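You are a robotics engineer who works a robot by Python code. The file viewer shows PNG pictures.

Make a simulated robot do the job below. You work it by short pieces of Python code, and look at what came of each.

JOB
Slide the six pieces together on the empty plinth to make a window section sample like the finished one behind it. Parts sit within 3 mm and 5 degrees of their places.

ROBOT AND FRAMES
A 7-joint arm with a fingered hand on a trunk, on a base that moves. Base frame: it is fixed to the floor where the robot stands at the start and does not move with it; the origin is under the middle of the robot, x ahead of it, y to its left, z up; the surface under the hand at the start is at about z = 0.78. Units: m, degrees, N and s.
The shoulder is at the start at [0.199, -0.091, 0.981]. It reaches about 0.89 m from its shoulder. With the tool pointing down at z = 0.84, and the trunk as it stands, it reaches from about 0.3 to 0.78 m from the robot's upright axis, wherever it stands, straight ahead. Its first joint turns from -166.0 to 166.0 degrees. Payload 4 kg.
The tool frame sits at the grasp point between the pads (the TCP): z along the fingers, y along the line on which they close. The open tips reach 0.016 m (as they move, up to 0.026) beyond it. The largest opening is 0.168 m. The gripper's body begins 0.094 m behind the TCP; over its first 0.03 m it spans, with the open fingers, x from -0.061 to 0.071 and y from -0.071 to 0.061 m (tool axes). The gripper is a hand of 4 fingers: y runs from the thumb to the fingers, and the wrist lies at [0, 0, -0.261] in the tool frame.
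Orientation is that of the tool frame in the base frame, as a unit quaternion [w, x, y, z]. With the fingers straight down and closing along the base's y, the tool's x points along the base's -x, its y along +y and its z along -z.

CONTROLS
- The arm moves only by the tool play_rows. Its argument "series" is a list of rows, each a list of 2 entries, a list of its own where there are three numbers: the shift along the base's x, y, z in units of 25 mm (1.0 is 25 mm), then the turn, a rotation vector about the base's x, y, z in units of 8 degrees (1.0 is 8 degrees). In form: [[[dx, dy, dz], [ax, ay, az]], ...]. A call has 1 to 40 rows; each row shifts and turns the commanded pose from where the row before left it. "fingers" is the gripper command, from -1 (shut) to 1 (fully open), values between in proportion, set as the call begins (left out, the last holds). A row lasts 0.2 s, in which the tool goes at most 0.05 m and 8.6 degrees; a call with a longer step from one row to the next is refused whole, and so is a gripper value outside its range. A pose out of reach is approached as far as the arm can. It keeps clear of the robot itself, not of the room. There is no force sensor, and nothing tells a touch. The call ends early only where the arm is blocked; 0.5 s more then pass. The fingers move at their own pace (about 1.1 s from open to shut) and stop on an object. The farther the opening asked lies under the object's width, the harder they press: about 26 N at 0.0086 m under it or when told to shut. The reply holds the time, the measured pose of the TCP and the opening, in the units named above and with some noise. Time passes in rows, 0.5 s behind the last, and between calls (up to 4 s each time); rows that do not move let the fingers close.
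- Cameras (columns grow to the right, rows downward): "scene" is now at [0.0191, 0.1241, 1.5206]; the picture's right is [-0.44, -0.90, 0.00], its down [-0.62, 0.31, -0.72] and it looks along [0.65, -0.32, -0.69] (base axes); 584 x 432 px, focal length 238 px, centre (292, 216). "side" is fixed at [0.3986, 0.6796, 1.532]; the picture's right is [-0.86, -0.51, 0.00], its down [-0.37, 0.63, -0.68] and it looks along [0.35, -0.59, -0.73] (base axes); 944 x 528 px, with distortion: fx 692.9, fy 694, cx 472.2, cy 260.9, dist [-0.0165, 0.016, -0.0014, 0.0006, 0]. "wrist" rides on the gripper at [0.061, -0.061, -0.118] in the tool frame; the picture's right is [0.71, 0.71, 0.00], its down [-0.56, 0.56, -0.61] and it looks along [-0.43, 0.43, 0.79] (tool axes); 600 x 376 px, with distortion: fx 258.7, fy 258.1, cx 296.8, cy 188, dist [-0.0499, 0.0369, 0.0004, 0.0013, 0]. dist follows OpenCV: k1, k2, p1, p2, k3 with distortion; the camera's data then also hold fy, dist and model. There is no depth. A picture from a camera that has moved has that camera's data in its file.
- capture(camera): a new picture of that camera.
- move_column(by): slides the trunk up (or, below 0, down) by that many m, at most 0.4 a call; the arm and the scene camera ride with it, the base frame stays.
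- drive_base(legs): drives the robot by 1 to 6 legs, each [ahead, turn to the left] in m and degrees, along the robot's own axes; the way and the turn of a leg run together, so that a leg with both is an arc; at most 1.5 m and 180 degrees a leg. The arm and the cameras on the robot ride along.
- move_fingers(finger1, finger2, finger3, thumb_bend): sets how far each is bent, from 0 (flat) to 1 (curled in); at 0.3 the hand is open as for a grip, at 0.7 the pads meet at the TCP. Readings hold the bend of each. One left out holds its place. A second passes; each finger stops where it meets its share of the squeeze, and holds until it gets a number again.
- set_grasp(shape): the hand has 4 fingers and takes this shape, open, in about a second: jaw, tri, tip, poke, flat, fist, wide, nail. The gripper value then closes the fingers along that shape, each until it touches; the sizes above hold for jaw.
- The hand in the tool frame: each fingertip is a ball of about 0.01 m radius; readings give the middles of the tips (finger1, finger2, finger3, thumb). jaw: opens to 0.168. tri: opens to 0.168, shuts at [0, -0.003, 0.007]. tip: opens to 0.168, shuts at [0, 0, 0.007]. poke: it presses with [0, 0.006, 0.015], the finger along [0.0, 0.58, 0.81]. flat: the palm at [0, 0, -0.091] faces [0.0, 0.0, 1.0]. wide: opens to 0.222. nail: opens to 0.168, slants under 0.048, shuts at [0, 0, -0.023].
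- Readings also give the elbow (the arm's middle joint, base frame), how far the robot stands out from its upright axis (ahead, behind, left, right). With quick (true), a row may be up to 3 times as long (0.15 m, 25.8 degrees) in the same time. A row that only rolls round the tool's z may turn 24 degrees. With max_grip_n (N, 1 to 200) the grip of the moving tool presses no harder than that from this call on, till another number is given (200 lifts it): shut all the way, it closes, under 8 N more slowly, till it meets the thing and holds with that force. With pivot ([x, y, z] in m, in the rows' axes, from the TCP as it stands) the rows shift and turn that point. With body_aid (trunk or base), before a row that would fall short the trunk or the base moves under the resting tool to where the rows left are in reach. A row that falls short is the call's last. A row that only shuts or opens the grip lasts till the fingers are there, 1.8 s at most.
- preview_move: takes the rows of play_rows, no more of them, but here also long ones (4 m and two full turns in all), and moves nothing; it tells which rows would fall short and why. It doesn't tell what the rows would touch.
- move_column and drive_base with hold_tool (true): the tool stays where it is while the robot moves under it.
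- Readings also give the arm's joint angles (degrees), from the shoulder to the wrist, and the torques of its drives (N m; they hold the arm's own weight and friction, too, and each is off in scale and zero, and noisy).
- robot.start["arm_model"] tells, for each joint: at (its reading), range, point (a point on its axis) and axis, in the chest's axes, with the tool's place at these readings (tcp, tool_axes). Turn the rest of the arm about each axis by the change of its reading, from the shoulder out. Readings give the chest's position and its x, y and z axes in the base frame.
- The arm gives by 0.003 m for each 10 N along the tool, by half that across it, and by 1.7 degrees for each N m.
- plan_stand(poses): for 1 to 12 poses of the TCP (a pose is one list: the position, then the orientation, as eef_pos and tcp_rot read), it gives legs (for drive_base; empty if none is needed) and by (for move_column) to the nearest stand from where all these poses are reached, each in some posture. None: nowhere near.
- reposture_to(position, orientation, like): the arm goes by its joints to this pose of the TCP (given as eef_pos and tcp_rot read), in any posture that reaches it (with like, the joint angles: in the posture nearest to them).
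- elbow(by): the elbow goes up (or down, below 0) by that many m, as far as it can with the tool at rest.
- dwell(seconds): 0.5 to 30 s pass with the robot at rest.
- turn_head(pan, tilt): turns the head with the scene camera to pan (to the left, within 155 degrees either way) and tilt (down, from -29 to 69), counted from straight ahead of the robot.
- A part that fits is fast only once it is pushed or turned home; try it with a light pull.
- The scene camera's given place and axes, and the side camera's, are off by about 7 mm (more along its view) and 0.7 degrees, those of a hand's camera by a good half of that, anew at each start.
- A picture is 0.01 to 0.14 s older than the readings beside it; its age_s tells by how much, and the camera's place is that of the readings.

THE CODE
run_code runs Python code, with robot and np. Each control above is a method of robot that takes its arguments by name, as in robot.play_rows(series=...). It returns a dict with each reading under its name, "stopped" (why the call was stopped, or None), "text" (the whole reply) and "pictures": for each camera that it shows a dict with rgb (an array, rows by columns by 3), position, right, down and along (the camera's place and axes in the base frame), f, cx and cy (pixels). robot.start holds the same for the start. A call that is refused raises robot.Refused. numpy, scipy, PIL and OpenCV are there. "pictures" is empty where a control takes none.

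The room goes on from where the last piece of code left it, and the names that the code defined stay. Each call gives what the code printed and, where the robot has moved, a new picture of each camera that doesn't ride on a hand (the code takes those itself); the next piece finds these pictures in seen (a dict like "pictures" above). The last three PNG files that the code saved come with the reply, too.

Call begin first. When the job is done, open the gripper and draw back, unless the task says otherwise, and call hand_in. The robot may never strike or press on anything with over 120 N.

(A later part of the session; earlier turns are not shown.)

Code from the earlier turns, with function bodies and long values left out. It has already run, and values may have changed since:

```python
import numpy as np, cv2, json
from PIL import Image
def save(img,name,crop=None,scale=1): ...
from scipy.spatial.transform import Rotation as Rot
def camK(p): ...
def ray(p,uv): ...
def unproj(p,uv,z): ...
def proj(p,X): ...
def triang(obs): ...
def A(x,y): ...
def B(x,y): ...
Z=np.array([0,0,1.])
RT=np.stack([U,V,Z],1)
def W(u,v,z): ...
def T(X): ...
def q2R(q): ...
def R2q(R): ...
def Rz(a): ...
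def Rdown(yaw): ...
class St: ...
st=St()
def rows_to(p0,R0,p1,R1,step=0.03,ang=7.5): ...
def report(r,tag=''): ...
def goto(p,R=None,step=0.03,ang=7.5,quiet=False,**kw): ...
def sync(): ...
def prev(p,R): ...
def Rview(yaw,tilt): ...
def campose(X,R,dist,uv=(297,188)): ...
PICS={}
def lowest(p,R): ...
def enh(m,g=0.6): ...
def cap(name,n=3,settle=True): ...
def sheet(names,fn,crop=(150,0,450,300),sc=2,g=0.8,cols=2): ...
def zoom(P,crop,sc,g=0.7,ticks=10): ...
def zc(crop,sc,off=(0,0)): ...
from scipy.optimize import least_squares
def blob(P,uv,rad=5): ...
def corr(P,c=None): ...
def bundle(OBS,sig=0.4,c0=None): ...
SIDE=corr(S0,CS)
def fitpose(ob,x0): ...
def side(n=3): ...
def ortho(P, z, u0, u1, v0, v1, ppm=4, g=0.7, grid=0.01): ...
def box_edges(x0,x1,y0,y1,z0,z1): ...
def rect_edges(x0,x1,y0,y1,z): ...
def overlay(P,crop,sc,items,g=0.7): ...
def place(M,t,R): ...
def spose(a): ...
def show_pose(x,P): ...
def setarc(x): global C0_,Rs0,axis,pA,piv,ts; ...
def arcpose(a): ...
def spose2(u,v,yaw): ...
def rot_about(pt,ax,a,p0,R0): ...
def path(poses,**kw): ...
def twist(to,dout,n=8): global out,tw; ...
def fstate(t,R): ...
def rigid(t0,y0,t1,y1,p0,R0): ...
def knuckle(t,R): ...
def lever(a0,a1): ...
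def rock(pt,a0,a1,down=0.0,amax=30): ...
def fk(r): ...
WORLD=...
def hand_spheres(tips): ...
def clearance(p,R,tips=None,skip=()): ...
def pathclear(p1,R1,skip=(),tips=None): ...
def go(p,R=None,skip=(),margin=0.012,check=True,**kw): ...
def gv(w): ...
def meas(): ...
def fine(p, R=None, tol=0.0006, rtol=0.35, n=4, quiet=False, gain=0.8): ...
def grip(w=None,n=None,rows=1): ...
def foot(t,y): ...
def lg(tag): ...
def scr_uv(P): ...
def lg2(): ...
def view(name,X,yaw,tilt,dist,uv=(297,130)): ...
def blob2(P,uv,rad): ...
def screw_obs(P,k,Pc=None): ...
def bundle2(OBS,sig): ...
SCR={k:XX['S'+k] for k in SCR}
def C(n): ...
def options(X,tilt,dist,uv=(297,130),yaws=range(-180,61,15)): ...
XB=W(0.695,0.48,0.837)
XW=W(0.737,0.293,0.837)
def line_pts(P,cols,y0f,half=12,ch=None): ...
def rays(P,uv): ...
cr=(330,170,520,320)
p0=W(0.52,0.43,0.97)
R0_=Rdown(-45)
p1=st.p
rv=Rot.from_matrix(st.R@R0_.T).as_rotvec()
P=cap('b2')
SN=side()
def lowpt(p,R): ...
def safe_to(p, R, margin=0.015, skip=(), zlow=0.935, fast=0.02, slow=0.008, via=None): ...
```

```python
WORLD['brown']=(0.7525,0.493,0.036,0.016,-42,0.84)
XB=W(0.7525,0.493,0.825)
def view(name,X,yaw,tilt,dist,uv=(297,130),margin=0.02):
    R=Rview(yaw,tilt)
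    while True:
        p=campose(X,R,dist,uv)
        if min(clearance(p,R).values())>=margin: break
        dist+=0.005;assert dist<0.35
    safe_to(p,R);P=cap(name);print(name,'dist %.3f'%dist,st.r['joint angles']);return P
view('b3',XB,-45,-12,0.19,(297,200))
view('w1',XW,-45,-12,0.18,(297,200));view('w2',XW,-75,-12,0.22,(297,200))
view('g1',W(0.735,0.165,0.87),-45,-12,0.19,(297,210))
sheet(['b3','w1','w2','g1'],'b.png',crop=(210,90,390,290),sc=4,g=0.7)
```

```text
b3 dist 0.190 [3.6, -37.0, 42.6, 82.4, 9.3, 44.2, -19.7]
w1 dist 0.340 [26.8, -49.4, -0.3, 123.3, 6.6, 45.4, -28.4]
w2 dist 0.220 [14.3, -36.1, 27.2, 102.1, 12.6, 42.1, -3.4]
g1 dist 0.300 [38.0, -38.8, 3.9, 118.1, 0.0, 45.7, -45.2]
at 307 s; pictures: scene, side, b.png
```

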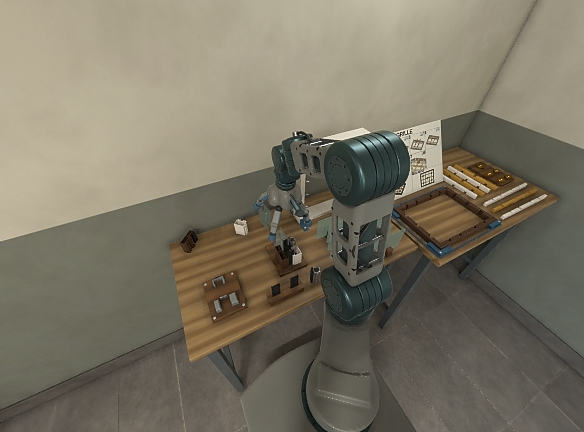

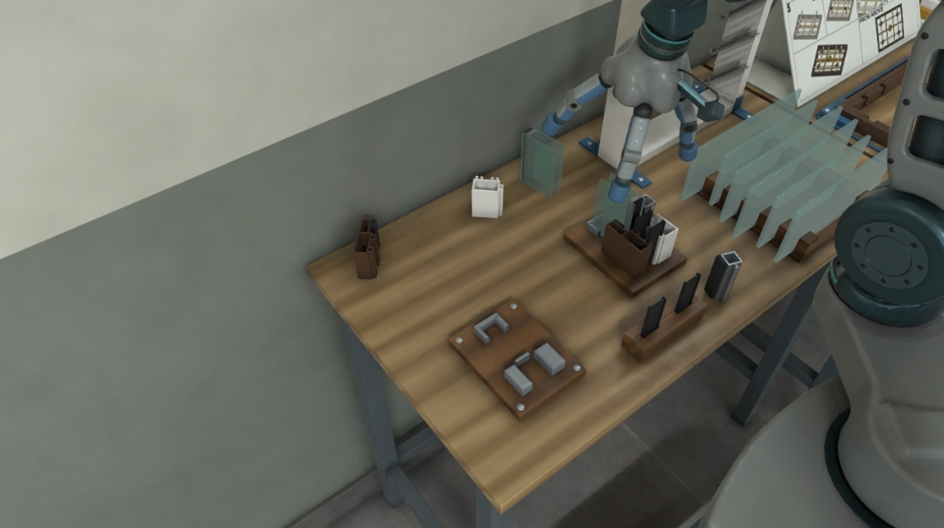

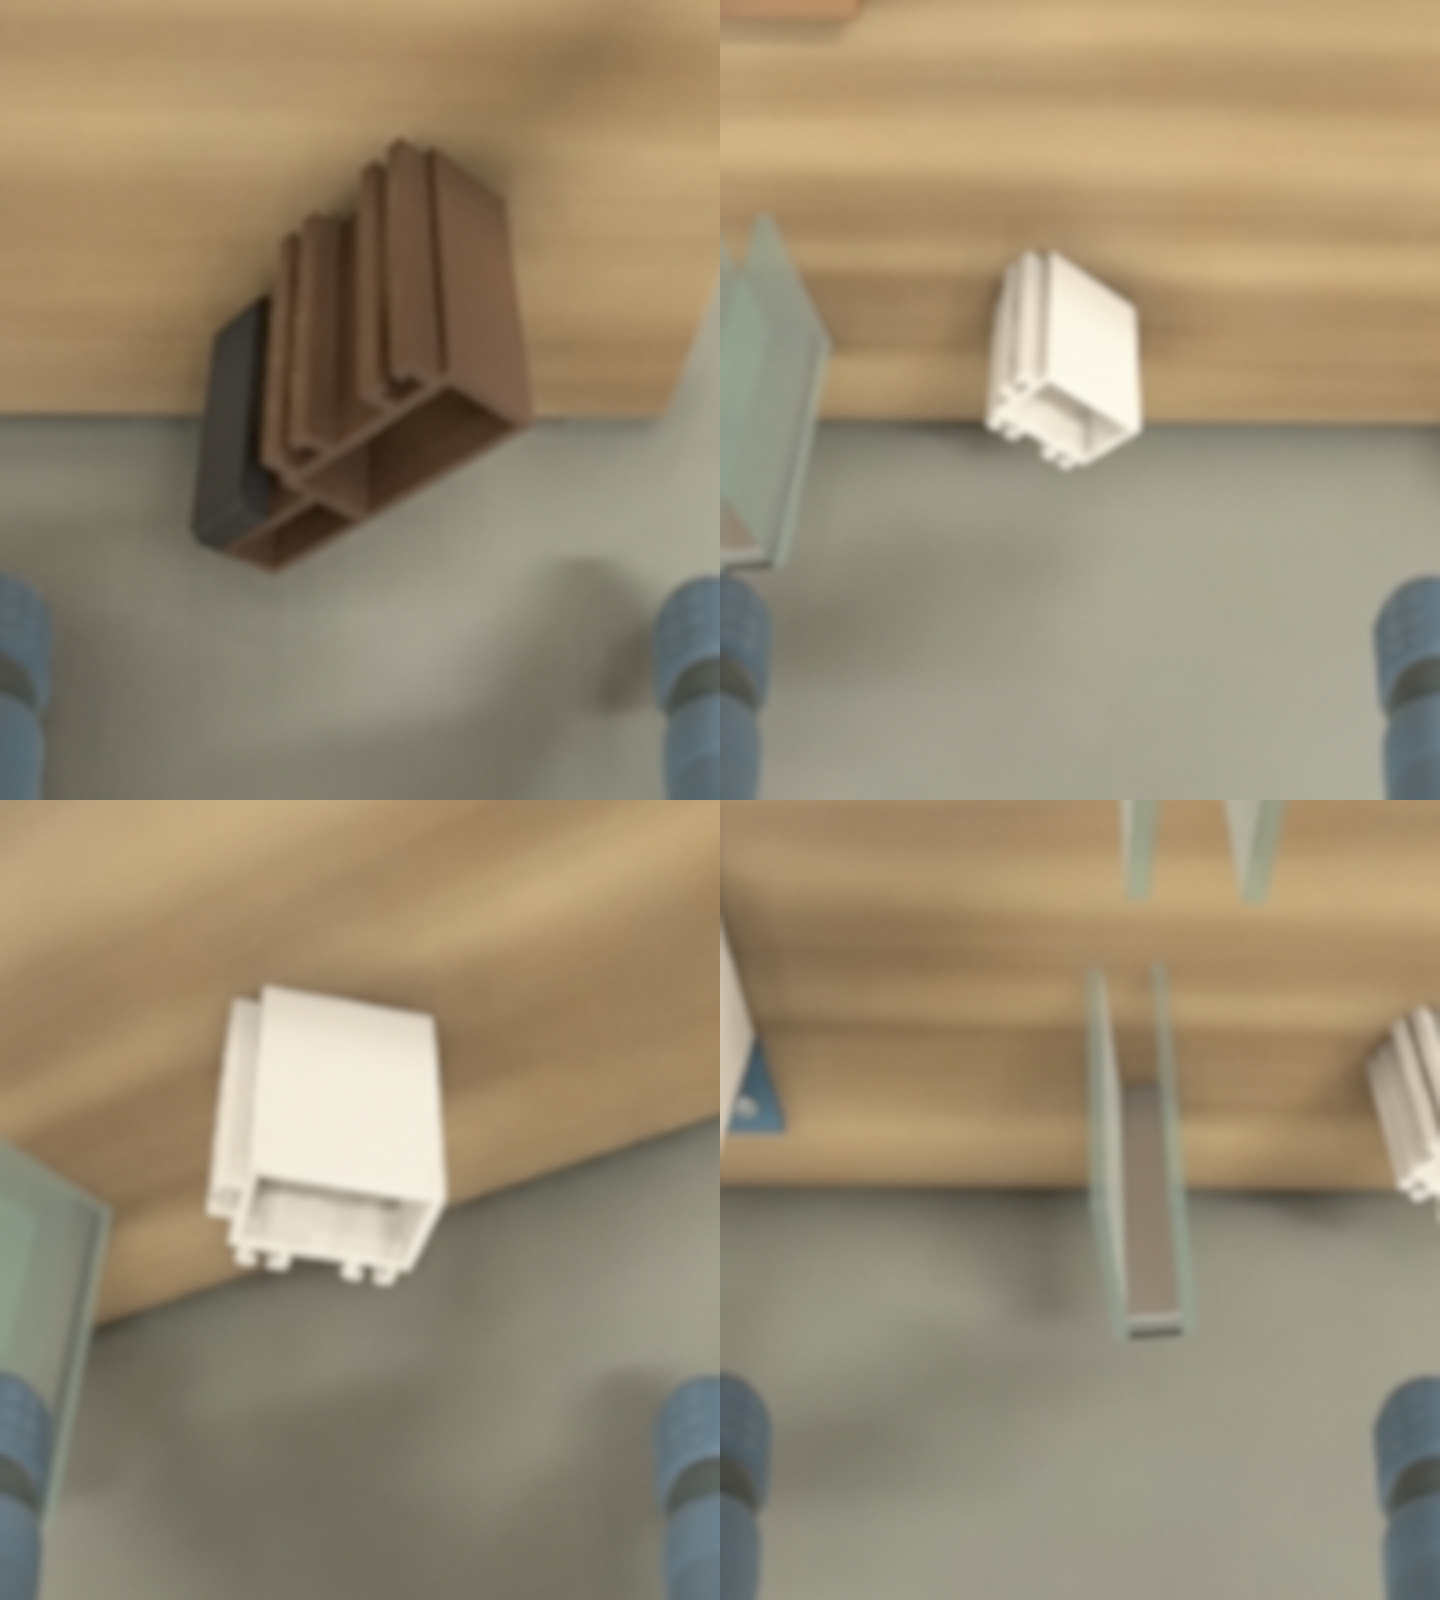

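```python
from scipy.ndimage import map_coordinates
def fproj(cam,X):
    K,d,R,t=cam;Xc=(X-t)@R;xn=Xc[:,:2]/Xc[:,2:];r2=(xn**2).sum(1);rad=1+d[0]*r2+d[1]*r2**2
    xd=xn[:,0]*rad+2*d[2]*xn[:,0]*xn[:,1]+d[3]*(r2+2*xn[:,0]**2);yd=xn[:,1]*rad+d[2]*(r2+2*xn[:,1]**2)+2*d[3]*xn[:,0]*xn[:,1]
    return np.c_[K[0,0]*xd+K[0,2],K[1,1]*yd+K[1,2]]
def tcam(P):
    K,d,R,t=camK(P);return K,d,RT.T@R,RT.T@t      # camera in table frame
def occluded(X,o,occ,eps=0.00035):
    hid=np.zeros(len(X),bool)
    for t,R,boxes in occ:
        a=(X-t)@R;dv=(o-t)@R-a;dv=dv/np.linalg.norm(dv,axis=1,keepdims=True);dv[np.abs(dv)<1e-9]=1e-9
        for b in boxes:
            lo=np.array(b[0::2])+eps;hi=np.array(b[1::2])-eps
            t1=(lo-a)/dv;t2=(hi-a)/dv;tn=np.minimum(t1,t2).max(1);tf_=np.maximum(t1,t2).min(1)
            hid|=(tf_>np.maximum(tn,0))
    return hid
def fingermask(P,X,o,extra=0.003):
    if 'tips' not in P: return np.zeros(len(X),bool)
    Cc,rad=hand_spheres(P['tips']);Cc=Cc[4:];Cc=np.r_[Cc,(Cc[:-1]+Cc[1:])[np.arange(len(Cc)-1)%8!=7]/2]
    Cc=T(P['eef']+Cc@P['Rt'].T);dv=X-o;Ln=np.linalg.norm(dv,axis=1);dv/=Ln[:,None]
    s_=np.clip((Cc-o)@dv.T,0,Ln[None]);dist=np.linalg.norm(o+s_[...,None]*dv[None]-Cc[:,None],axis=2)
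    return (dist<0.0115+extra).any(0)
def edge_samples(P,cam,segs,occ,w,sp=2.0,thr=2.5):
    e=fproj(cam,segs.reshape(-1,3)).reshape(-1,2,2);idx=[];fr=[]
    for i,(a,b) in enumerate(e):
        Ln=np.linalg.norm(b-a);n=int((Ln-3)/sp)+1
        if Ln>4: idx+=[i]*n;fr+=list((1.5+(Ln-3)*(np.arange(n)+.5)/n)/Ln)
    idx=np.array(idx,int);fr=np.array(fr);X=segs[idx,0]+(segs[idx,1]-segs[idx,0])*fr[:,None]
    q=fproj(cam,X);tn=fproj(cam,X+(segs[idx,1]-segs[idx,0])*1e-3)-q;tn/=np.linalg.norm(tn,axis=1,keepdims=True);nn=np.c_[-tn[:,1],tn[:,0]]
    m=P['m'] if 'm' in P else P['rgb'].astype(np.float32);H,Wd=m.shape[:2]
    ok=~occluded(X,cam[3],occ)&~fingermask(P,X,cam[3])&(q[:,0]>4)&(q[:,0]<Wd-5)&(q[:,1]>3)&(q[:,1]<(298 if Wd==600 else H-5))
    idx,fr,q,tn,nn=idx[ok],fr[ok],q[ok],tn[ok],nn[ok]
    if len(q)==0: return idx,fr,q,nn,np.zeros(0)
    if 'spl' not in P:
        from scipy.ndimage import spline_filter
        P['spl']=[spline_filter(m[...,c_].astype(float),3) for c_ in range(3)]
    ds=np.arange(-w-0.75,w+0.76,0.25);pts=q[:,None,None]+ds[None,:,None,None]*nn[:,None,None]+np.array([-.7,0,.7])[None,None,:,None]*tn[:,None,None]
    prof=np.stack([map_coordinates(P['spl'][c_],[pts[...,1],pts[...,0]],order=3,prefilter=False,mode='nearest').mean(2) for c_ in range(3)],-1)
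    g=np.linalg.norm(prof[:,4:]-prof[:,:-4],axis=2)/np.sqrt(3);dc=ds[2:-2]
    pk=(g[:,1:-1]>=g[:,:-2])&(g[:,1:-1]>g[:,2:]);sc_=pk*np.sqrt(g[:,1:-1])*np.exp(-0.5*(dc[1:-1]/(0.7*w))**2)
    j=sc_.argmax(1)+1;r_=np.arange(len(j));gm=g[r_,j];den=g[r_,j-1]-2*gm+g[r_,j+1]
    off=dc[j]+0.25*0.5*(g[r_,j-1]-g[r_,j+1])/np.where(np.abs(den)<1e-9,-1e-9,den)
    ok=(sc_.max(1)>0)&(gm>thr)
    return idx[ok],fr[ok],(q+off[:,None]*nn)[ok],nn[ok],np.clip(gm[ok]/12,0.2,1)
def efit(views,model,x0,prior=None,ws=(3,2,1.5,1.2),camfree=None,verbose=True,sig=0.35):
    # model(x)->(segs,occ); camfree: (sigma_t,sigma_r) lets each camera move
    cams0=[tcam(P) for P in views];nx=len(x0);nv=len(views);x=np.r_[x0,np.zeros(6*nv if camfree else 0)]
    def cams(x):
        if not camfree: return cams0
        return [(K,d,R@Rot.from_rotvec(dd[3:]).as_matrix(),t+R@dd[:3]) for (K,d,R,t),dd in zip(cams0,x[nx:].reshape(-1,6))]
    for w in ws:
        segs,occ=model(x[:nx]);S=[edge_samples(P,c_,segs,occ,w) for P,c_ in zip(views,cams(x))]
        def f(x):
            segs,_=model(x[:nx]);res=[]
            for c_,(idx,fr,q,nn,wt) in zip(cams(x),S):
                if len(idx): res.append(((fproj(c_,segs[idx,0]+(segs[idx,1]-segs[idx,0])*fr[:,None])-q)*nn).sum(1)*wt/sig)
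            r_=np.concatenate(res);r_=np.sign(r_)*np.sqrt(np.log1p(r_**2))*0.5   # robust, samples are correlated
            ex=[r_]
            if prior is not None: ex.append((x[:nx]-prior[0])/prior[1])
            if camfree: dd=x[nx:].reshape(-1,6);ex+=[(dd[:,:3]/camfree[0]).ravel(),(dd[:,3:]/camfree[1]).ravel()]
            return np.concatenate(ex)
        o=least_squares(f,x,x_scale=1e-3,max_nfev=25);x=o.x
    n=sum(len(s_[0]) for s_ in S);sd=np.sqrt(np.abs(np.diag(np.linalg.pinv(o.jac.T@o.jac))))
    if verbose: print('efit n',[len(s_[0]) for s_ in S],'med|r| px %.2f'%(np.median(np.abs(o.fun[:n]))*2*sig))
    efit.S=S;efit.cams=cams(x);efit.sd=sd[:nx];efit.dv=x[nx:].reshape(-1,6)
    return x[:nx]
def draw(P,cam,segs,occ,sc=5,pad=12,g=0.65,crop=None,col=(255,0,0),more=()):
    q=fproj(cam,segs.reshape(-1,3));m=P['m'] if 'm' in P else P['rgb']
    if crop is None: crop=(max(int(q[:,0].min())-pad,0),max(int(q[:,1].min())-pad,0),min(int(q[:,0].max())+pad,m.shape[1]),min(int(q[:,1].max())+pad,m.shape[0]))
    im=zoom(P,crop,sc,g)
    for sg,cl in[(segs,col)]+list(more):
      for a,b in sg:
        n=max(int(np.linalg.norm(np.diff(fproj(cam,np.array([a,b])),axis=0))*sc/5),2);X=a+(b-a)*np.linspace(0,1,n)[:,None]
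        for u_ in ((fproj(cam,X[~occluded(X,cam[3],occ)])-crop[:2]+.5)*sc-.5): cv2.circle(im,(int(u_[0]*16),int(u_[1]*16)),9,cl,-1,cv2.LINE_AA,4)
    return im
def hcat(ims,fn):
    H=max(i.shape[0] for i in ims);Image.fromarray(np.hstack([np.pad(i,((0,H-i.shape[0]),(0,4),(0,0))) for i in ims])).save(fn)
ZP=0.792;P0=np.r_[T(np.mean(list(SCR.values()),0))[:2],ZP];YP=-0.12;RP=Rz(YP)
def post(x0,x1,y0,y1,h,c):
    E=rect_edges(x0,x1,y0,y1,0)+rect_edges(x0,x1,y0,y1,h-c)+rect_edges(x0+c,x1-c,y0+c,y1-c,h)+[((x_,y_,0),(x_,y_,h-c)) for x_ in(x0,x1) for y_ in(y0,y1)]
    return E,[(x0,x1,y0,y1,-0.01,h-c),(x0+c,x1-c,y0+c,y1-c,0,h)]
def plinth(x):
    a=post(x[0],x[1],x[2],x[3],x[8],x[9]);b=post(x[4],x[5],x[6],x[7],x[8],x[9])
    E=a[0]+b[0]+rect_edges(x[10],x[11],x[12],x[13],0)
    t=P0+[0,0,x[14]]
    return place(E,t,RP),[(t,RP,a[1]+b[1])]
x0=np.array([-54.5,-19.5,20.5,35.5,-54.5,-19.5,-35.5,-13.5,15,2,-71.5,71.5,-55,55,0])*1e-3
vs=[C(n) for n in('p1','p2','p3','p4','p5')]
xp=efit(vs,plinth,x0,(x0,np.full(15,0.003)),camfree=(0.0003,0.001));print(np.round(xp*1e3,2),np.round(efit.sd*1e3,2))
sg,oc=plinth(xp);hcat([draw(vs[i],efit.cams[i],sg[:32],oc,5) for i in(2,4)],'a.png')
```

```text
efit n [529, 462, 558, 567, 443] med|r| px 0.16
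[-53.08 -18.78  21.23  35.02 -52.87 -18.81 -35.37 -13.74  15.05   1.02 -70.82  69.21 -54.79  54.72   1.04] [0.19 0.17 0.15 0.15 0.17 0.17 0.19 0.17 0.11 0.05 0.18 0.28 0.22 0.17 0.35]
at 307 s; pictures: a.png
```

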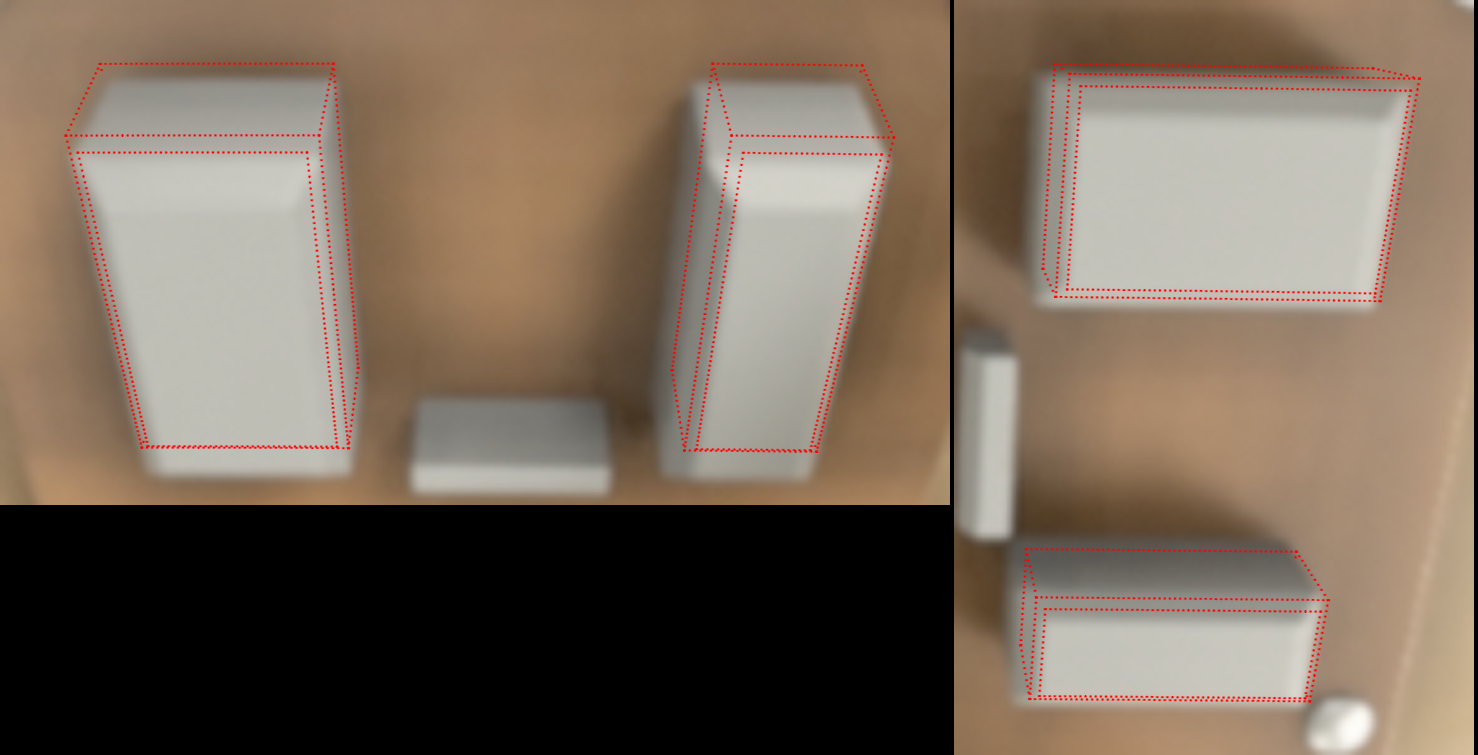

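```python
def post(x0,x1,y0,y1,h,c,hc):
    E=rect_edges(x0,x1,y0,y1,0)+rect_edges(x0,x1,y0,y1,h-hc)+rect_edges(x0+c,x1-c,y0+c,y1-c,h)+[((x_,y_,0),(x_,y_,h-hc)) for x_ in(x0,x1) for y_ in(y0,y1)]
    return E,[(x0,x1,y0,y1,-0.01,h-hc),(x0+c,x1-c,y0+c,y1-c,0,h)]
def plinth(x):
    a=post(x[0],x[1],x[2],x[3],x[8],x[9],x[15]);b=post(x[4],x[5],x[6],x[7],x[8],x[9],x[15])
    E=a[0]+b[0]+rect_edges(x[10],x[11],x[12],x[13],0)
    t=P0+[0,0,x[14]]
    return place(E,t,RP),[(t,RP,a[1]+b[1])]
x0=np.array([-51.7,-17,20.5,35,-51.7,-17,-35,-13.5,19,2,-70.5,70.5,-55,55,0.5,4.5])*1e-3
xp=efit(vs,plinth,x0,(x0,np.full(16,0.002)),ws=(2,1.5,1.5,1.2),camfree=(0.0003,0.001));print(np.round(xp*1e3,2),np.round(efit.sd*1e3,2))
sg,oc=plinth(xp);hcat([draw(vs[i],efit.cams[i],sg[:32],oc,5) for i in(2,4)],'a.png')
hcat([draw(vs[i],efit.cams[i],sg[:32],oc,5) for i in(0,1,)],'b.png')
hcat([zoom(vs[2],(260,185,340,240),7),zoom(vs[1],(345,115,435,195),7),zoom(vs[4],(165,100,245,185),7)],'c.png')
```

```text
efit n [642, 600, 755, 696, 665] med|r| px 0.18
[-51.98 -16.78  19.16  34.5  -52.09 -16.84 -34.75 -13.52  19.42   2.5  -70.56  70.44 -55.02  54.69   0.6    2.97] [0.16 0.16 0.15 0.15 0.16 0.15 0.19 0.17 0.1  0.03 0.17 0.29 0.22 0.16 0.34 0.08]
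at 307 s; pictures: a.png, b.png, c.png
```

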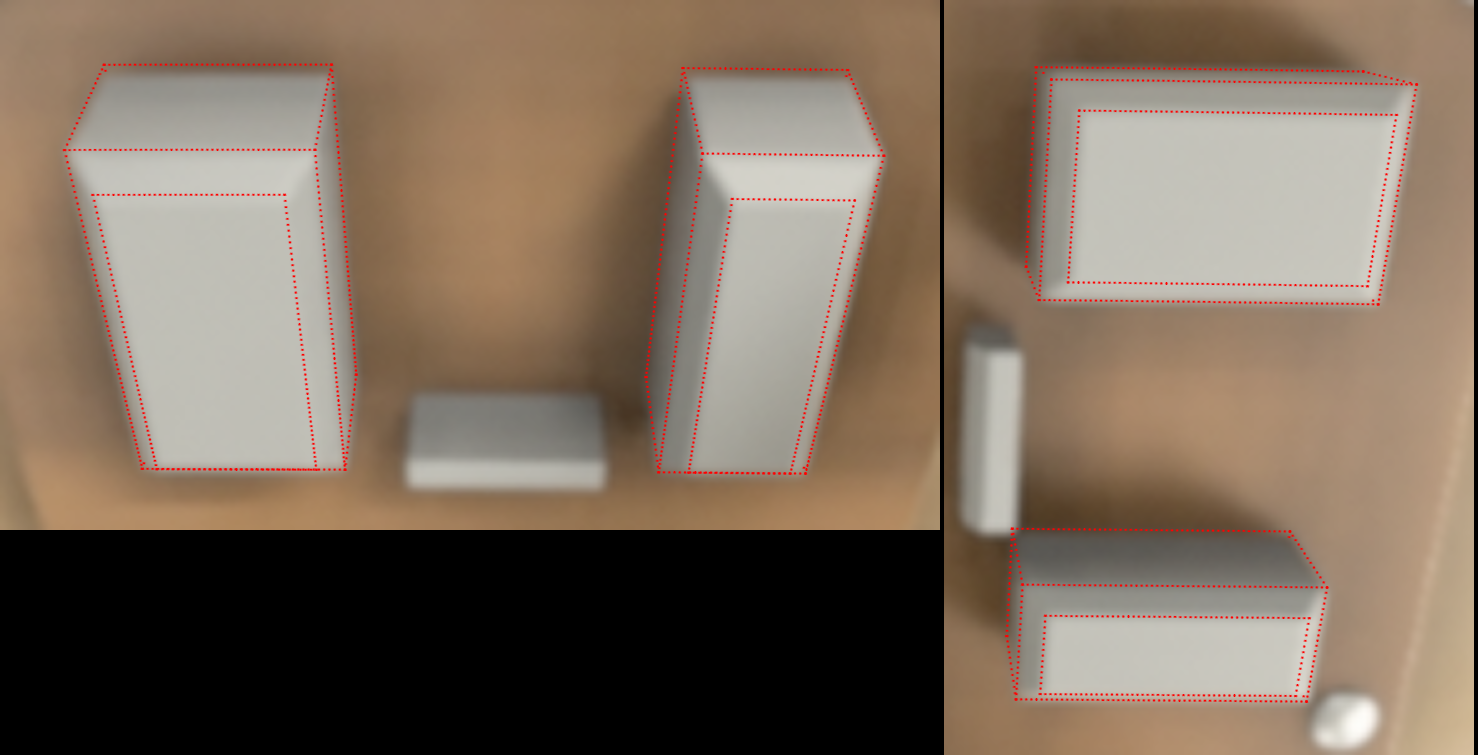

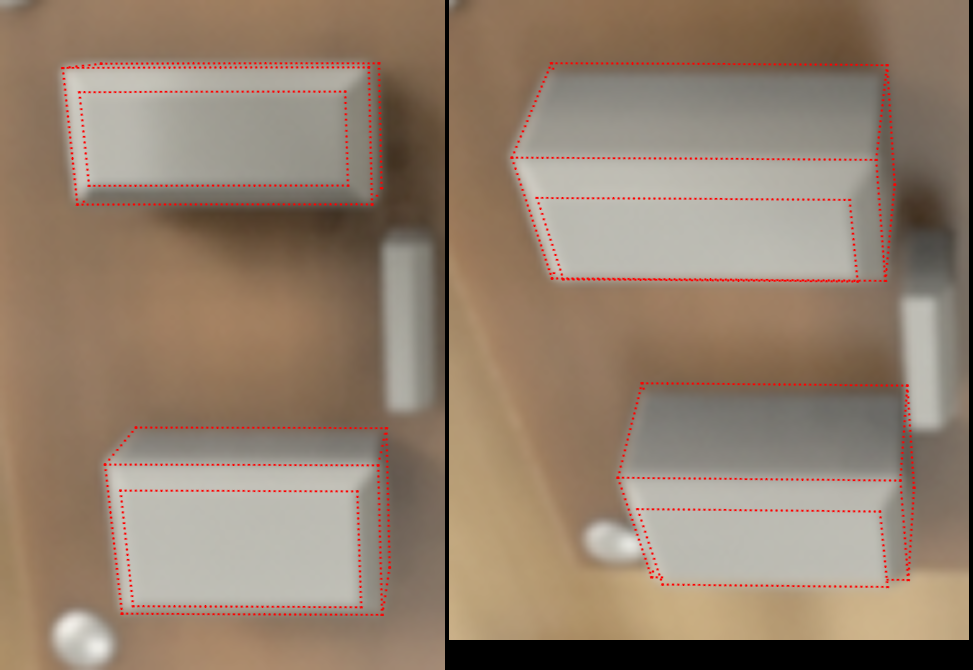

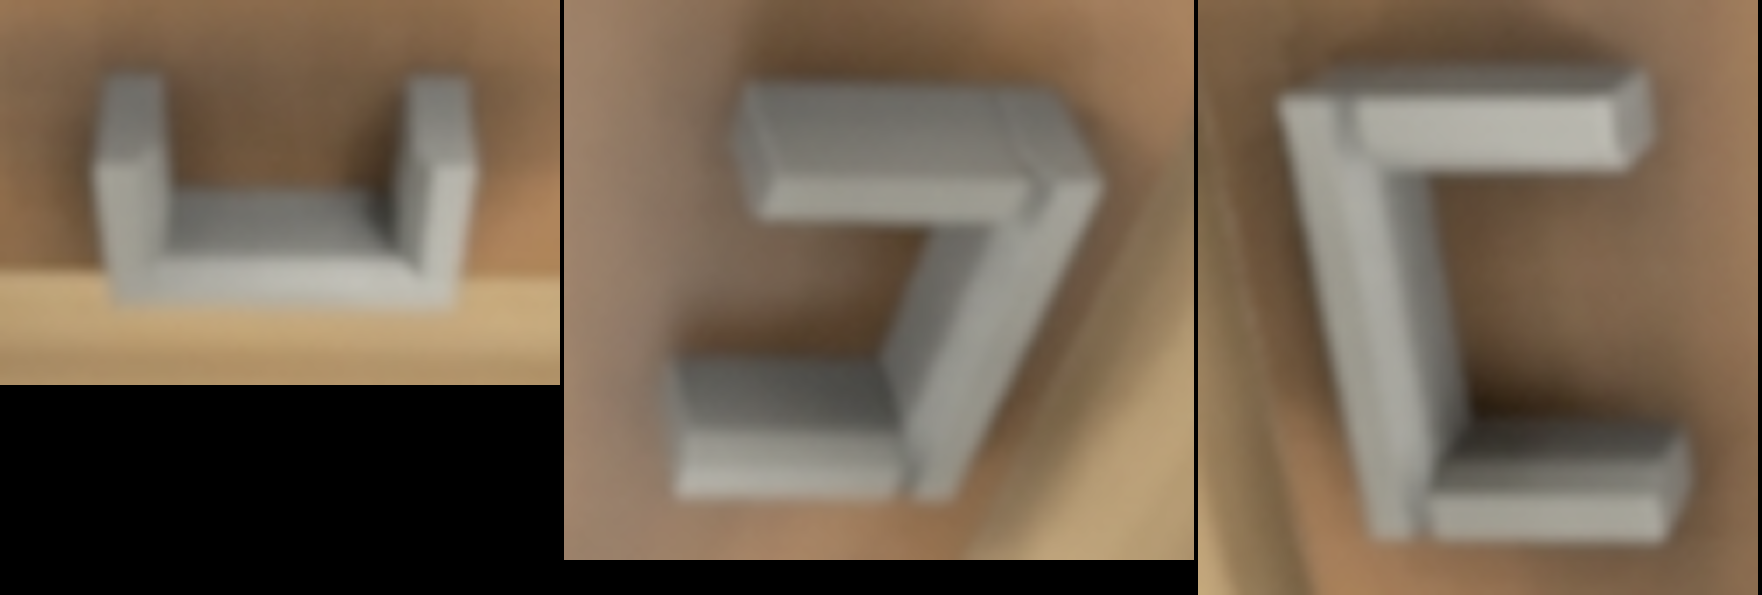

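```python
def stops(x):
    sx0,sx1,sy0,sy1,h,ux0,ux1,ux2,yo0,yi0,yi1,yo1,c,hc=x
    E=rect_edges(sx0,sx1,sy0,sy1,0)+rect_edges(sx0,sx1-c,sy0,sy1,h)+[((sx1,sy0,h-hc),(sx1,sy1,h-hc))]
    E+=[((x_,y_,0),(x_,y_,h-hc)) for x_ in(sx0,sx1) for y_ in(sy0,sy1)]
    def U(z,k): 
        p=[(ux0,yo0),(ux2,yo0),(ux2,yo1),(ux0,yo1),(ux0,yi1+k),(ux1+k,yi1+k),(ux1+k,yi0-k),(ux0,yi0-k)]
        return [((*p[i],z),(*p[(i+1)%8],z)) for i in range(8)]
    E+=U(0,0)+U(h,c)+U(h-hc,0)[4:7]+[((x_,y_,0),(x_,y_,h-hc)) for x_,y_ in((ux0,yo0),(ux2,yo0),(ux2,yo1),(ux0,yo1),(ux0,yi1),(ux0,yi0))]
    B=[(sx0,sx1,sy0,sy1,-.01,h-hc),(sx0,sx1-c,sy0,sy1,0,h),(ux0,ux2,yo0,yi0,-.01,h-hc),(ux0,ux2,yi1,yo1,-.01,h-hc),(ux1,ux2,yo0,yo1,-.01,h-hc),(ux0,ux2,yo0,yi0-c,0,h),(ux0,ux2,yi1+c,yo1,0,h),(ux1+c,ux2,yo0,yo1,0,h)]
    return E,B
def plinth2(x):
    sg,oc=plinth(xp);E,B=stops(x);t=oc[0][0]
    return np.r_[place(E,t,RP),sg],[(t,RP,oc[0][2]+B)]
x0=np.array([-15.5,-9.5,-8,14,14,37,57,63,-15.7,-9.7,15.5,21.5,2.5,3])*1e-3
xu=efit(vs,plinth2,x0,(x0,np.full(14,0.002)),ws=(3,2,1.5,1.2),camfree=(0.0003,0.001));print(np.round(xu*1e3,2),np.round(efit.sd*1e3,2))
sg,oc=plinth2(xu);hcat([draw(vs[i],efit.cams[i],sg[:38],oc,4) for i in(2,3,)]+[draw(vs[4],efit.cams[4],sg[:38],oc,4)],'a.png')
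```

```text
efit n [908, 860, 951, 965, 985] med|r| px 0.18
[-15.69  -9.96  -7.18  13.9   13.29  36.74  56.26  61.65 -15.22  -9.11  15.78  22.05   2.04   2.6 ] [0.05 0.05 0.12 0.13 0.08 0.1  0.08 0.07 0.06 0.07 0.06 0.06 0.05 0.11]
at 307 s; pictures: a.png
```

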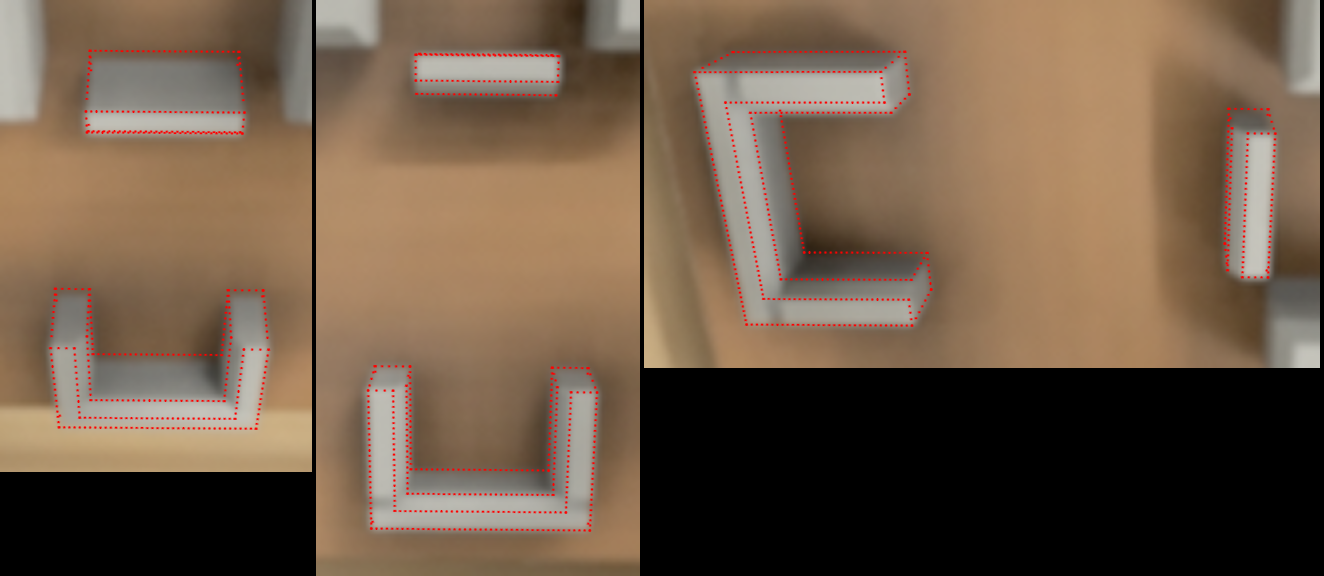

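```python
PLS,PLO=plinth2(xu);ZP=0.7926
def poly(p,z): return [((*p[i],z),(*p[(i+1)%len(p)],z)) for i in range(len(p))]
def verts(p,z0,z1): return [((*a,z0),(*a,z1)) for a in p]
def tube(x0,x1,y0,y1,w,h): return [(x0,x1,y0,y0+w,0,h),(x0,x1,y1-w,y1,0,h),(x0,x0+w,y0,y1,0,h),(x1-w,x1,y0,y1,0,h)]
def slot(c,y0,sg,hw,dep,wl,gap,lip,h,swap=False):
    # housing centred at c on the face y0, standing out by sg*dep
    E=[];B=[]
    for k in(-1,1):
        p=[(c+k*hw,y0),(c+k*hw,y0+sg*dep),(c+k*gap,y0+sg*dep),(c+k*gap,y0+sg*(dep-lip)),(c+k*(hw-wl),y0+sg*(dep-lip)),(c+k*(hw-wl),y0)]
        E+=poly(p,h)[:5]+poly(p,0)[:2]+verts(p[1:3],0,h)
        for a,b in((p[0],p[4]),(p[1],p[3])): B.append((min(a[0],b[0]),max(a[0],b[0]),min(a[1],b[1]),max(a[1],b[1]),0,h))
    if swap: E=[tuple((a[1],a[0],a[2]) for a in e) for e in E];B=[(b[2],b[3],b[0],b[1],b[4],b[5]) for b in B]
    return E,B
def brown(d):
    hx,hy,w,h,ex,ey,gx,gy,sc_,hw,dep,gap,hs=d
    o=[(-hx,-hy),(hx,-hy),(hx,ey),(ex,ey),(ex,hy),(-hx,hy)]
    E=poly(o,h)+poly(o,0)+verts([o[0],o[1],o[4],o[5]],0,h)+rect_edges(-hx+w,hx-w,-hy+w,hy-w,h)+rect_edges(hx,ex-w,ey+w,hy-w,h)
    B=tube(-hx,hx,-hy,hy,w,h)+tube(hx-w,ex,ey,hy,w,h)+[(gx,ex,gy,ey,0,h-.003)]
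    E+=verts([(gx,gy),(ex,gy)],0,h-.004)+poly([(gx,ey),(gx,gy),(ex,gy),(ex,ey)],0)[:3]
    for c_ in(-sc_,sc_): e,b=slot(c_,-hy,-1,hw,dep,0.002,gap,0.002,hs);E+=e;B+=b
    return np.array(E),B
def white(d):
    hx,hy,w,h,sc_,hw,dep,gap,bc,bw,bd,hs=d
    o=[(-hx,-hy),(hx,-hy),(hx,hy),(-hx,hy)]
    E=poly(o,h)+poly(o,0)+verts(o,0,h)+rect_edges(-hx+w,hx-w,-hy+w,hy-w,h);B=tube(-hx,hx,-hy,hy,w,h)
    for c_ in(-sc_,sc_): e,b=slot(c_,hy,1,hw,dep,0.002,gap,0.002,hs);E+=e;B+=b
    e,b=slot(bc,hx,1,bw,bd,0.002,gap,0.002,hs,True);E+=e;B+=b
    return np.array(E),B
ZT=0.7806
def ontable(shape,z=ZT):
    def m(x):
        E,B=shape(x[3:]);t=np.array([x[0],x[1],z]);R=Rz(np.degrees(x[2]));return place(E,t,R),[(t,R,B)]
    return m
DB=np.array([20,10,2,56,46,-3,30,-10.5,11.5,5.5,6,2,56])*1e-3
x0=np.r_[0.7443,0.5026,np.radians(-42),DB];vb=[C(n) for n in('b1','b2','b3')]
xb=efit(vb,ontable(brown),x0,(x0,np.r_[.005,.005,.1,np.full(13,0.001)]),ws=(3,2,1.5,1.2),camfree=(0.0006,0.001));print(xb[:2],np.degrees(xb[2]),np.round(xb[3:]*1e3,2),np.round(efit.dv*1e3,1))
sg,oc=ontable(brown)(xb);hcat([draw(vb[i],efit.cams[i],sg,oc,6,g=0.55) for i in(1,2)],'a.png')
DW=np.array([20,13,2,56,11.5,5.5,6,2,-2,5.5,6,56])*1e-3
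x0=np.r_[0.736,0.293,np.radians(-130),DW];vw=[C('w1'),C('w2'),SIDE]
sg,oc=ontable(white)(x0);hcat([draw(P,tcam(P),sg,oc,7,g=1.3) for P in vw],'b.png')
```

```text
efit n [365, 399, 488] med|r| px 0.14
[0.7446 0.5034] -42.00612396831883 [ 19.98   9.99   2.04  55.    46.99  -3.97  31.27 -10.51  11.98   5.54   6.03   1.49  55.07] [[-0.6 -0.7  0.2  0.2 -0.5 -0.2]
 [-0.2  0.1 -0.4  0.  -0.2  0.1]
 [-0.7  0.8  0.4 -0.5 -0.5 -0.6]]
at 307 s; pictures: a.png, b.png
```

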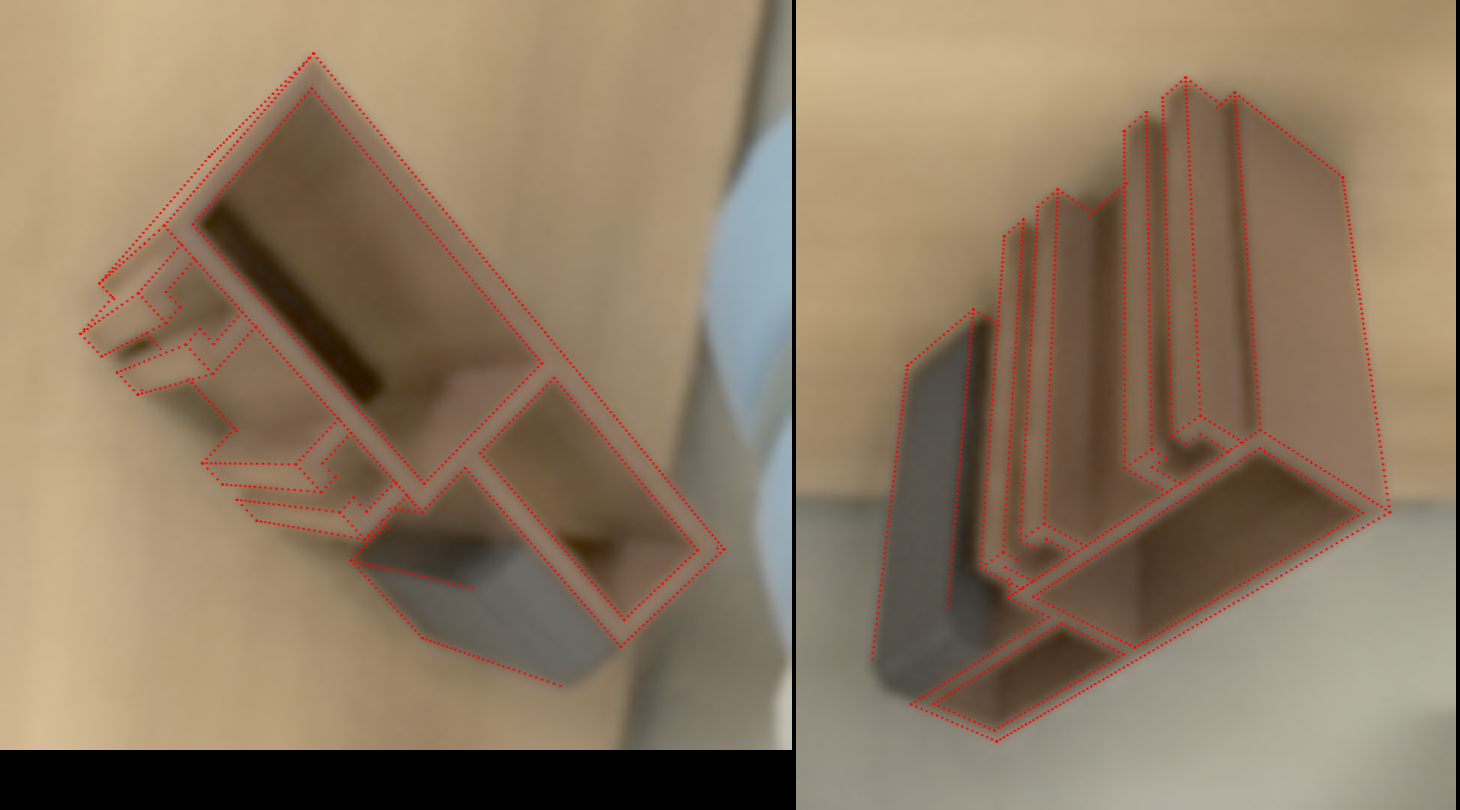

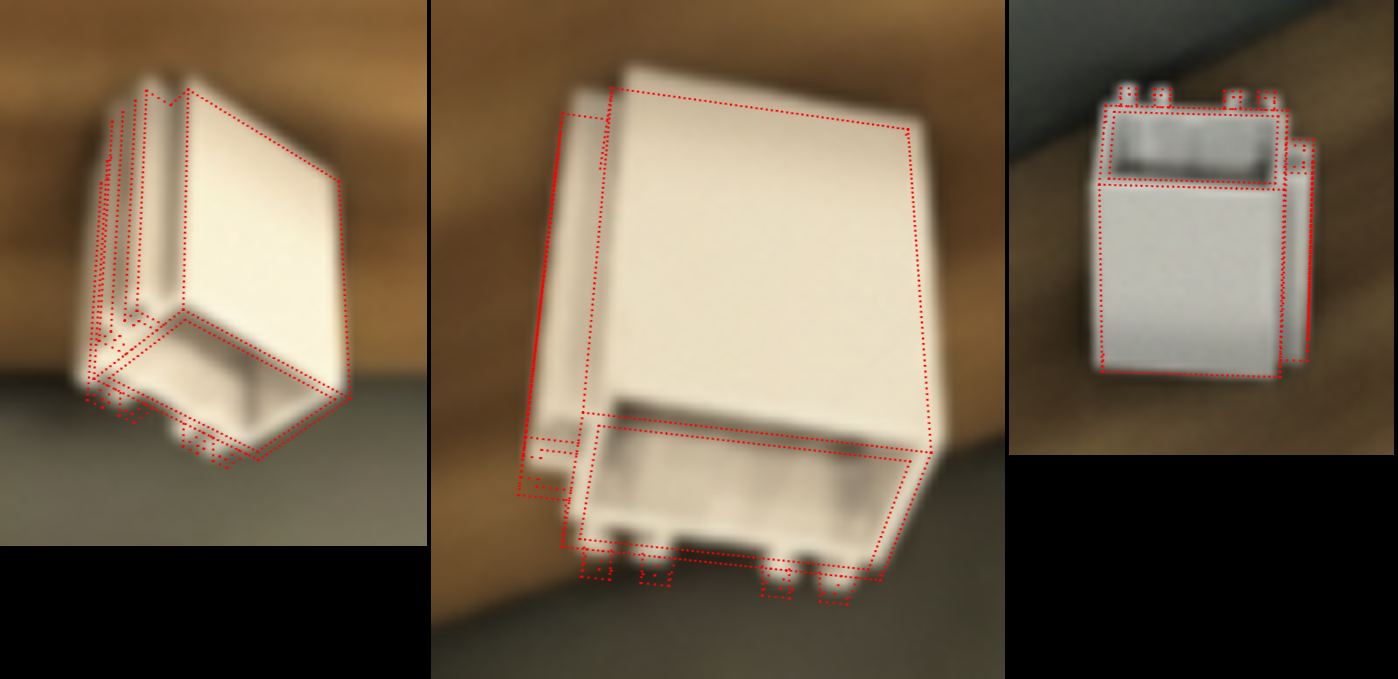

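```python
DB=np.array([20,10,2,55,47,-4,31.2,-10.5,12,5.5,6,1.6,55])*1e-3
DW=np.array([20,13,2,55,12,5.5,6,1.6,-2,5.5,6,55])*1e-3
x0=np.r_[0.732,0.2945,np.radians(-130),DW]
xw=efit(vw[:2],ontable(white),x0,(x0,np.r_[.005,.005,.1,np.full(12,0.0007)]),ws=(3,3,2,1.5,1.2),camfree=(0.0006,0.001));print(xw[:2],np.degrees(xw[2]),np.round(xw[3:]*1e3,2),np.round(efit.dv*1e3,1))
sg,oc=ontable(white)(xw);ims=[draw(P,efit.cams[i],sg,oc,6,g=1.3) for i,P in enumerate(vw[:2])]
def glass(d):
    hl,hw,t,h,s0,s1=d;E=[]
    for k in(-1,1):
        o=[(-hl,k*hw),(hl,k*hw),(hl,k*(hw-t)),(-hl,k*(hw-t))];E+=poly(o,h)+poly(o,0)[:2]+verts(o[:3],0,h)
    E+=[((-hl+s_,-hw+t,h),(-hl+s_,hw-t,h)) for s_ in(s0,s1)]
    return np.array(E),[(-hl,hl,-hw,-hw+t,0,h),(-hl,hl,hw-t,hw,0,h),(-hl,-hl+s1,-hw,hw,0,h)]
DG=np.array([32.5,12,4,96,3,10])*1e-3
x0=np.r_[0.733,0.166,np.radians(185),DG];vg=[C('g1'),C('w2'),corr(PICS['m20'])]
sg,oc=ontable(glass)(x0);ims+=[draw(P,tcam(P),sg,oc,5) for P in vg]
hcat(ims,'a.png')
```

```text
efit n [192, 303] med|r| px 0.20
[0.7338 0.2941] -133.3891547920275 [20.09 12.33  0.5  56.37 12.08  5.91  6.98  2.27 -2.32  3.07  6.27 55.09] [[ 1.3  0.2  0.1 -0.3  1.1 -0. ]
 [-1.2  0.5  0.1 -0.5 -1.  -0.5]]
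at 307 s; pictures: none, as the robot has not moved
```

View /workdir/runs/start0/a.png

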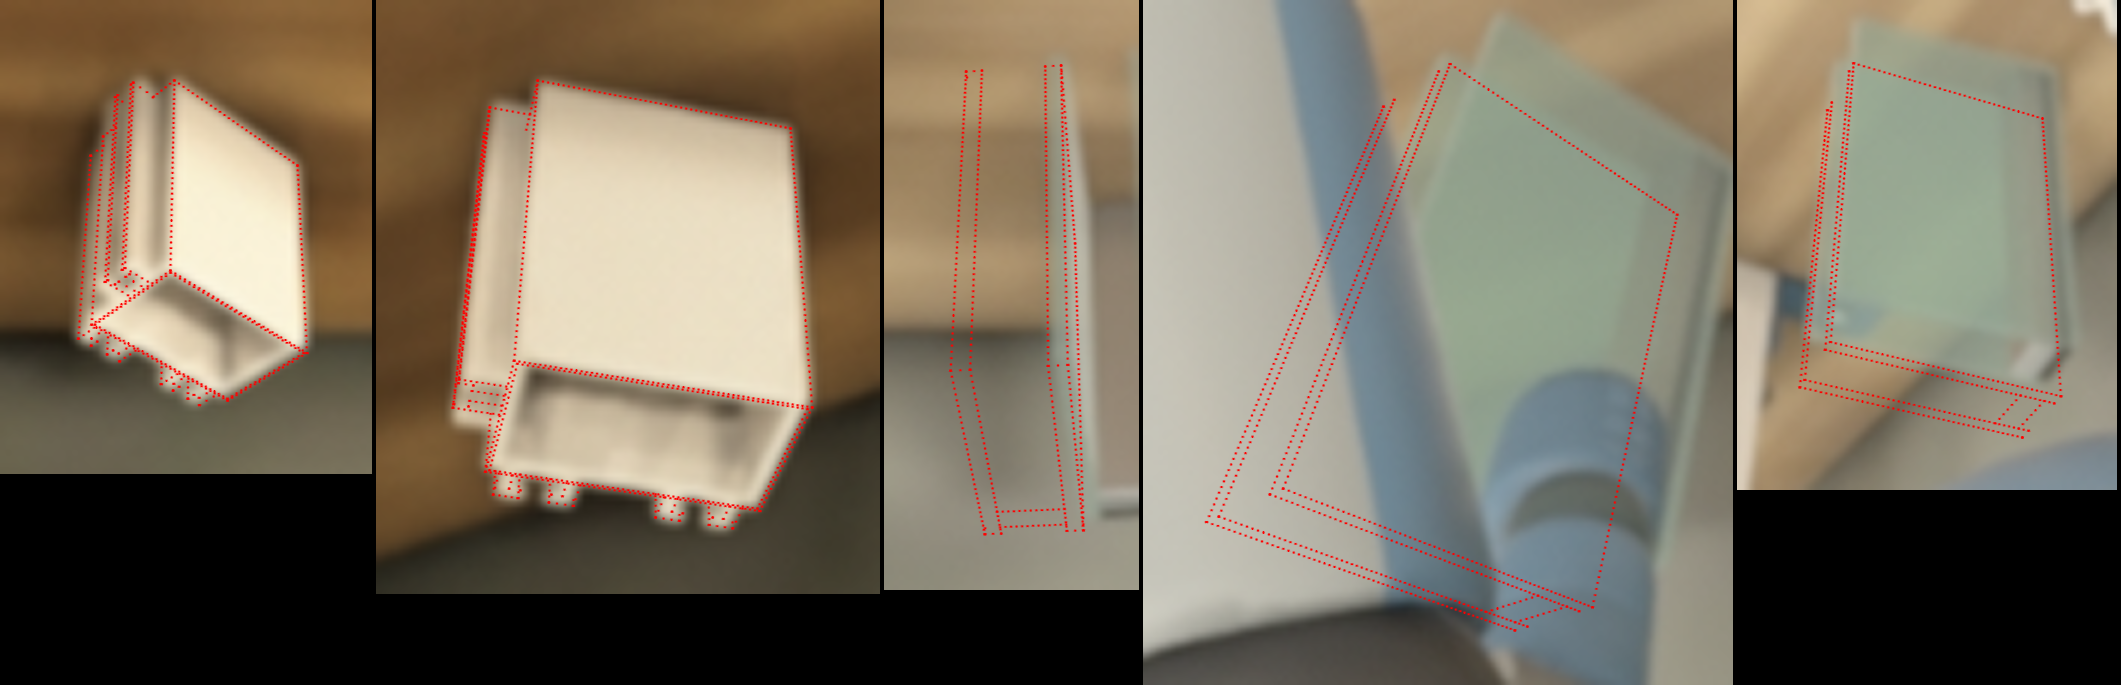

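```python
def hcat(ims,fn):
    H=max(i.shape[0] for i in ims);im=np.hstack([np.pad(i,((0,H-i.shape[0]),(0,4),(0,0))) for i in ims])
    if im.shape[1]>1900: im=cv2.resize(im,None,fx=1900/im.shape[1],fy=1900/im.shape[1],interpolation=cv2.INTER_AREA)
    Image.fromarray(im).save(fn)
x0=np.r_[0.731,0.187,np.radians(185),DG]
xg=efit(vg,ontable(glass),x0,(x0,np.r_[.005,.005,.1,np.full(6,0.001)]),ws=(3,3,2,1.5,1.2),camfree=(0.0006,0.001));print(xg[:2],np.degrees(xg[2]),np.round(xg[3:]*1e3,2),np.round(efit.dv*1e3,1))
sg,oc=ontable(glass)(xg);hcat([draw(P,efit.cams[i],sg,oc,5) for i,P in enumerate(vg)],'a.png')
WORLD['glass']=(xg[0],xg[1],0.034,0.013,np.degrees(xg[2]),0.878);WORLD['white']=(0.7338,0.2935,0.026,0.019,48,0.837)
safe_to(W(0.58,0.45,0.97),Rdown(-42))
for b in(0.4,0.5,0.6,0.7,0.8,0.9,1.0):
    robot.move_fingers(finger3=b);st.r=robot.dwell(seconds=1);print(b,st.r['bend'],st.r['fingertips'][2],st.r['grip_width'])
Image.fromarray(zoom(side(),(380,100,600,300),4)).save('b.png')
```

```text
efit n [234, 148, 200] med|r| px 0.12
[0.7277 0.1886] 188.17586458478198 [32.52 12.08  4.06 96.99  3.53  9.02] [[ 0.1 -0.2 -0.   0.1  0.  -0.1]
 [-0.8  0.3 -0.2 -0.3 -0.7 -0.1]
 [ 0.7 -0.4  0.1  0.4  0.7 -0.2]]
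0.4 [0.3, 0.3, 0.4, 0.3] [-0.0728, 0.0006, 0.0075] 0.1173
0.5 [0.3, 0.3, 0.5, 0.3] [-0.0523, 0.0, 0.0076] 0.1173
0.6 [0.3, 0.3, 0.6, 0.3] [-0.0309, 0.0002, 0.0061] 0.1173
0.7 [0.3, 0.3, 0.7, 0.3] [-0.0098, -0.0004, 0.0066] 0.1173
0.8 [0.3, 0.3, 0.8, 0.3] [0.008, -0.0004, -0.0102] 0.1173
0.9 [0.3, 0.3, 0.9, 0.3] [0.0202, 0.0002, -0.0305] 0.1173
1.0 [0.3, 0.3, 1.0, 0.3] [0.0232, -0.0001, -0.0523] 0.1173
at 329 s; pictures: scene, side, a.png, b.png
```

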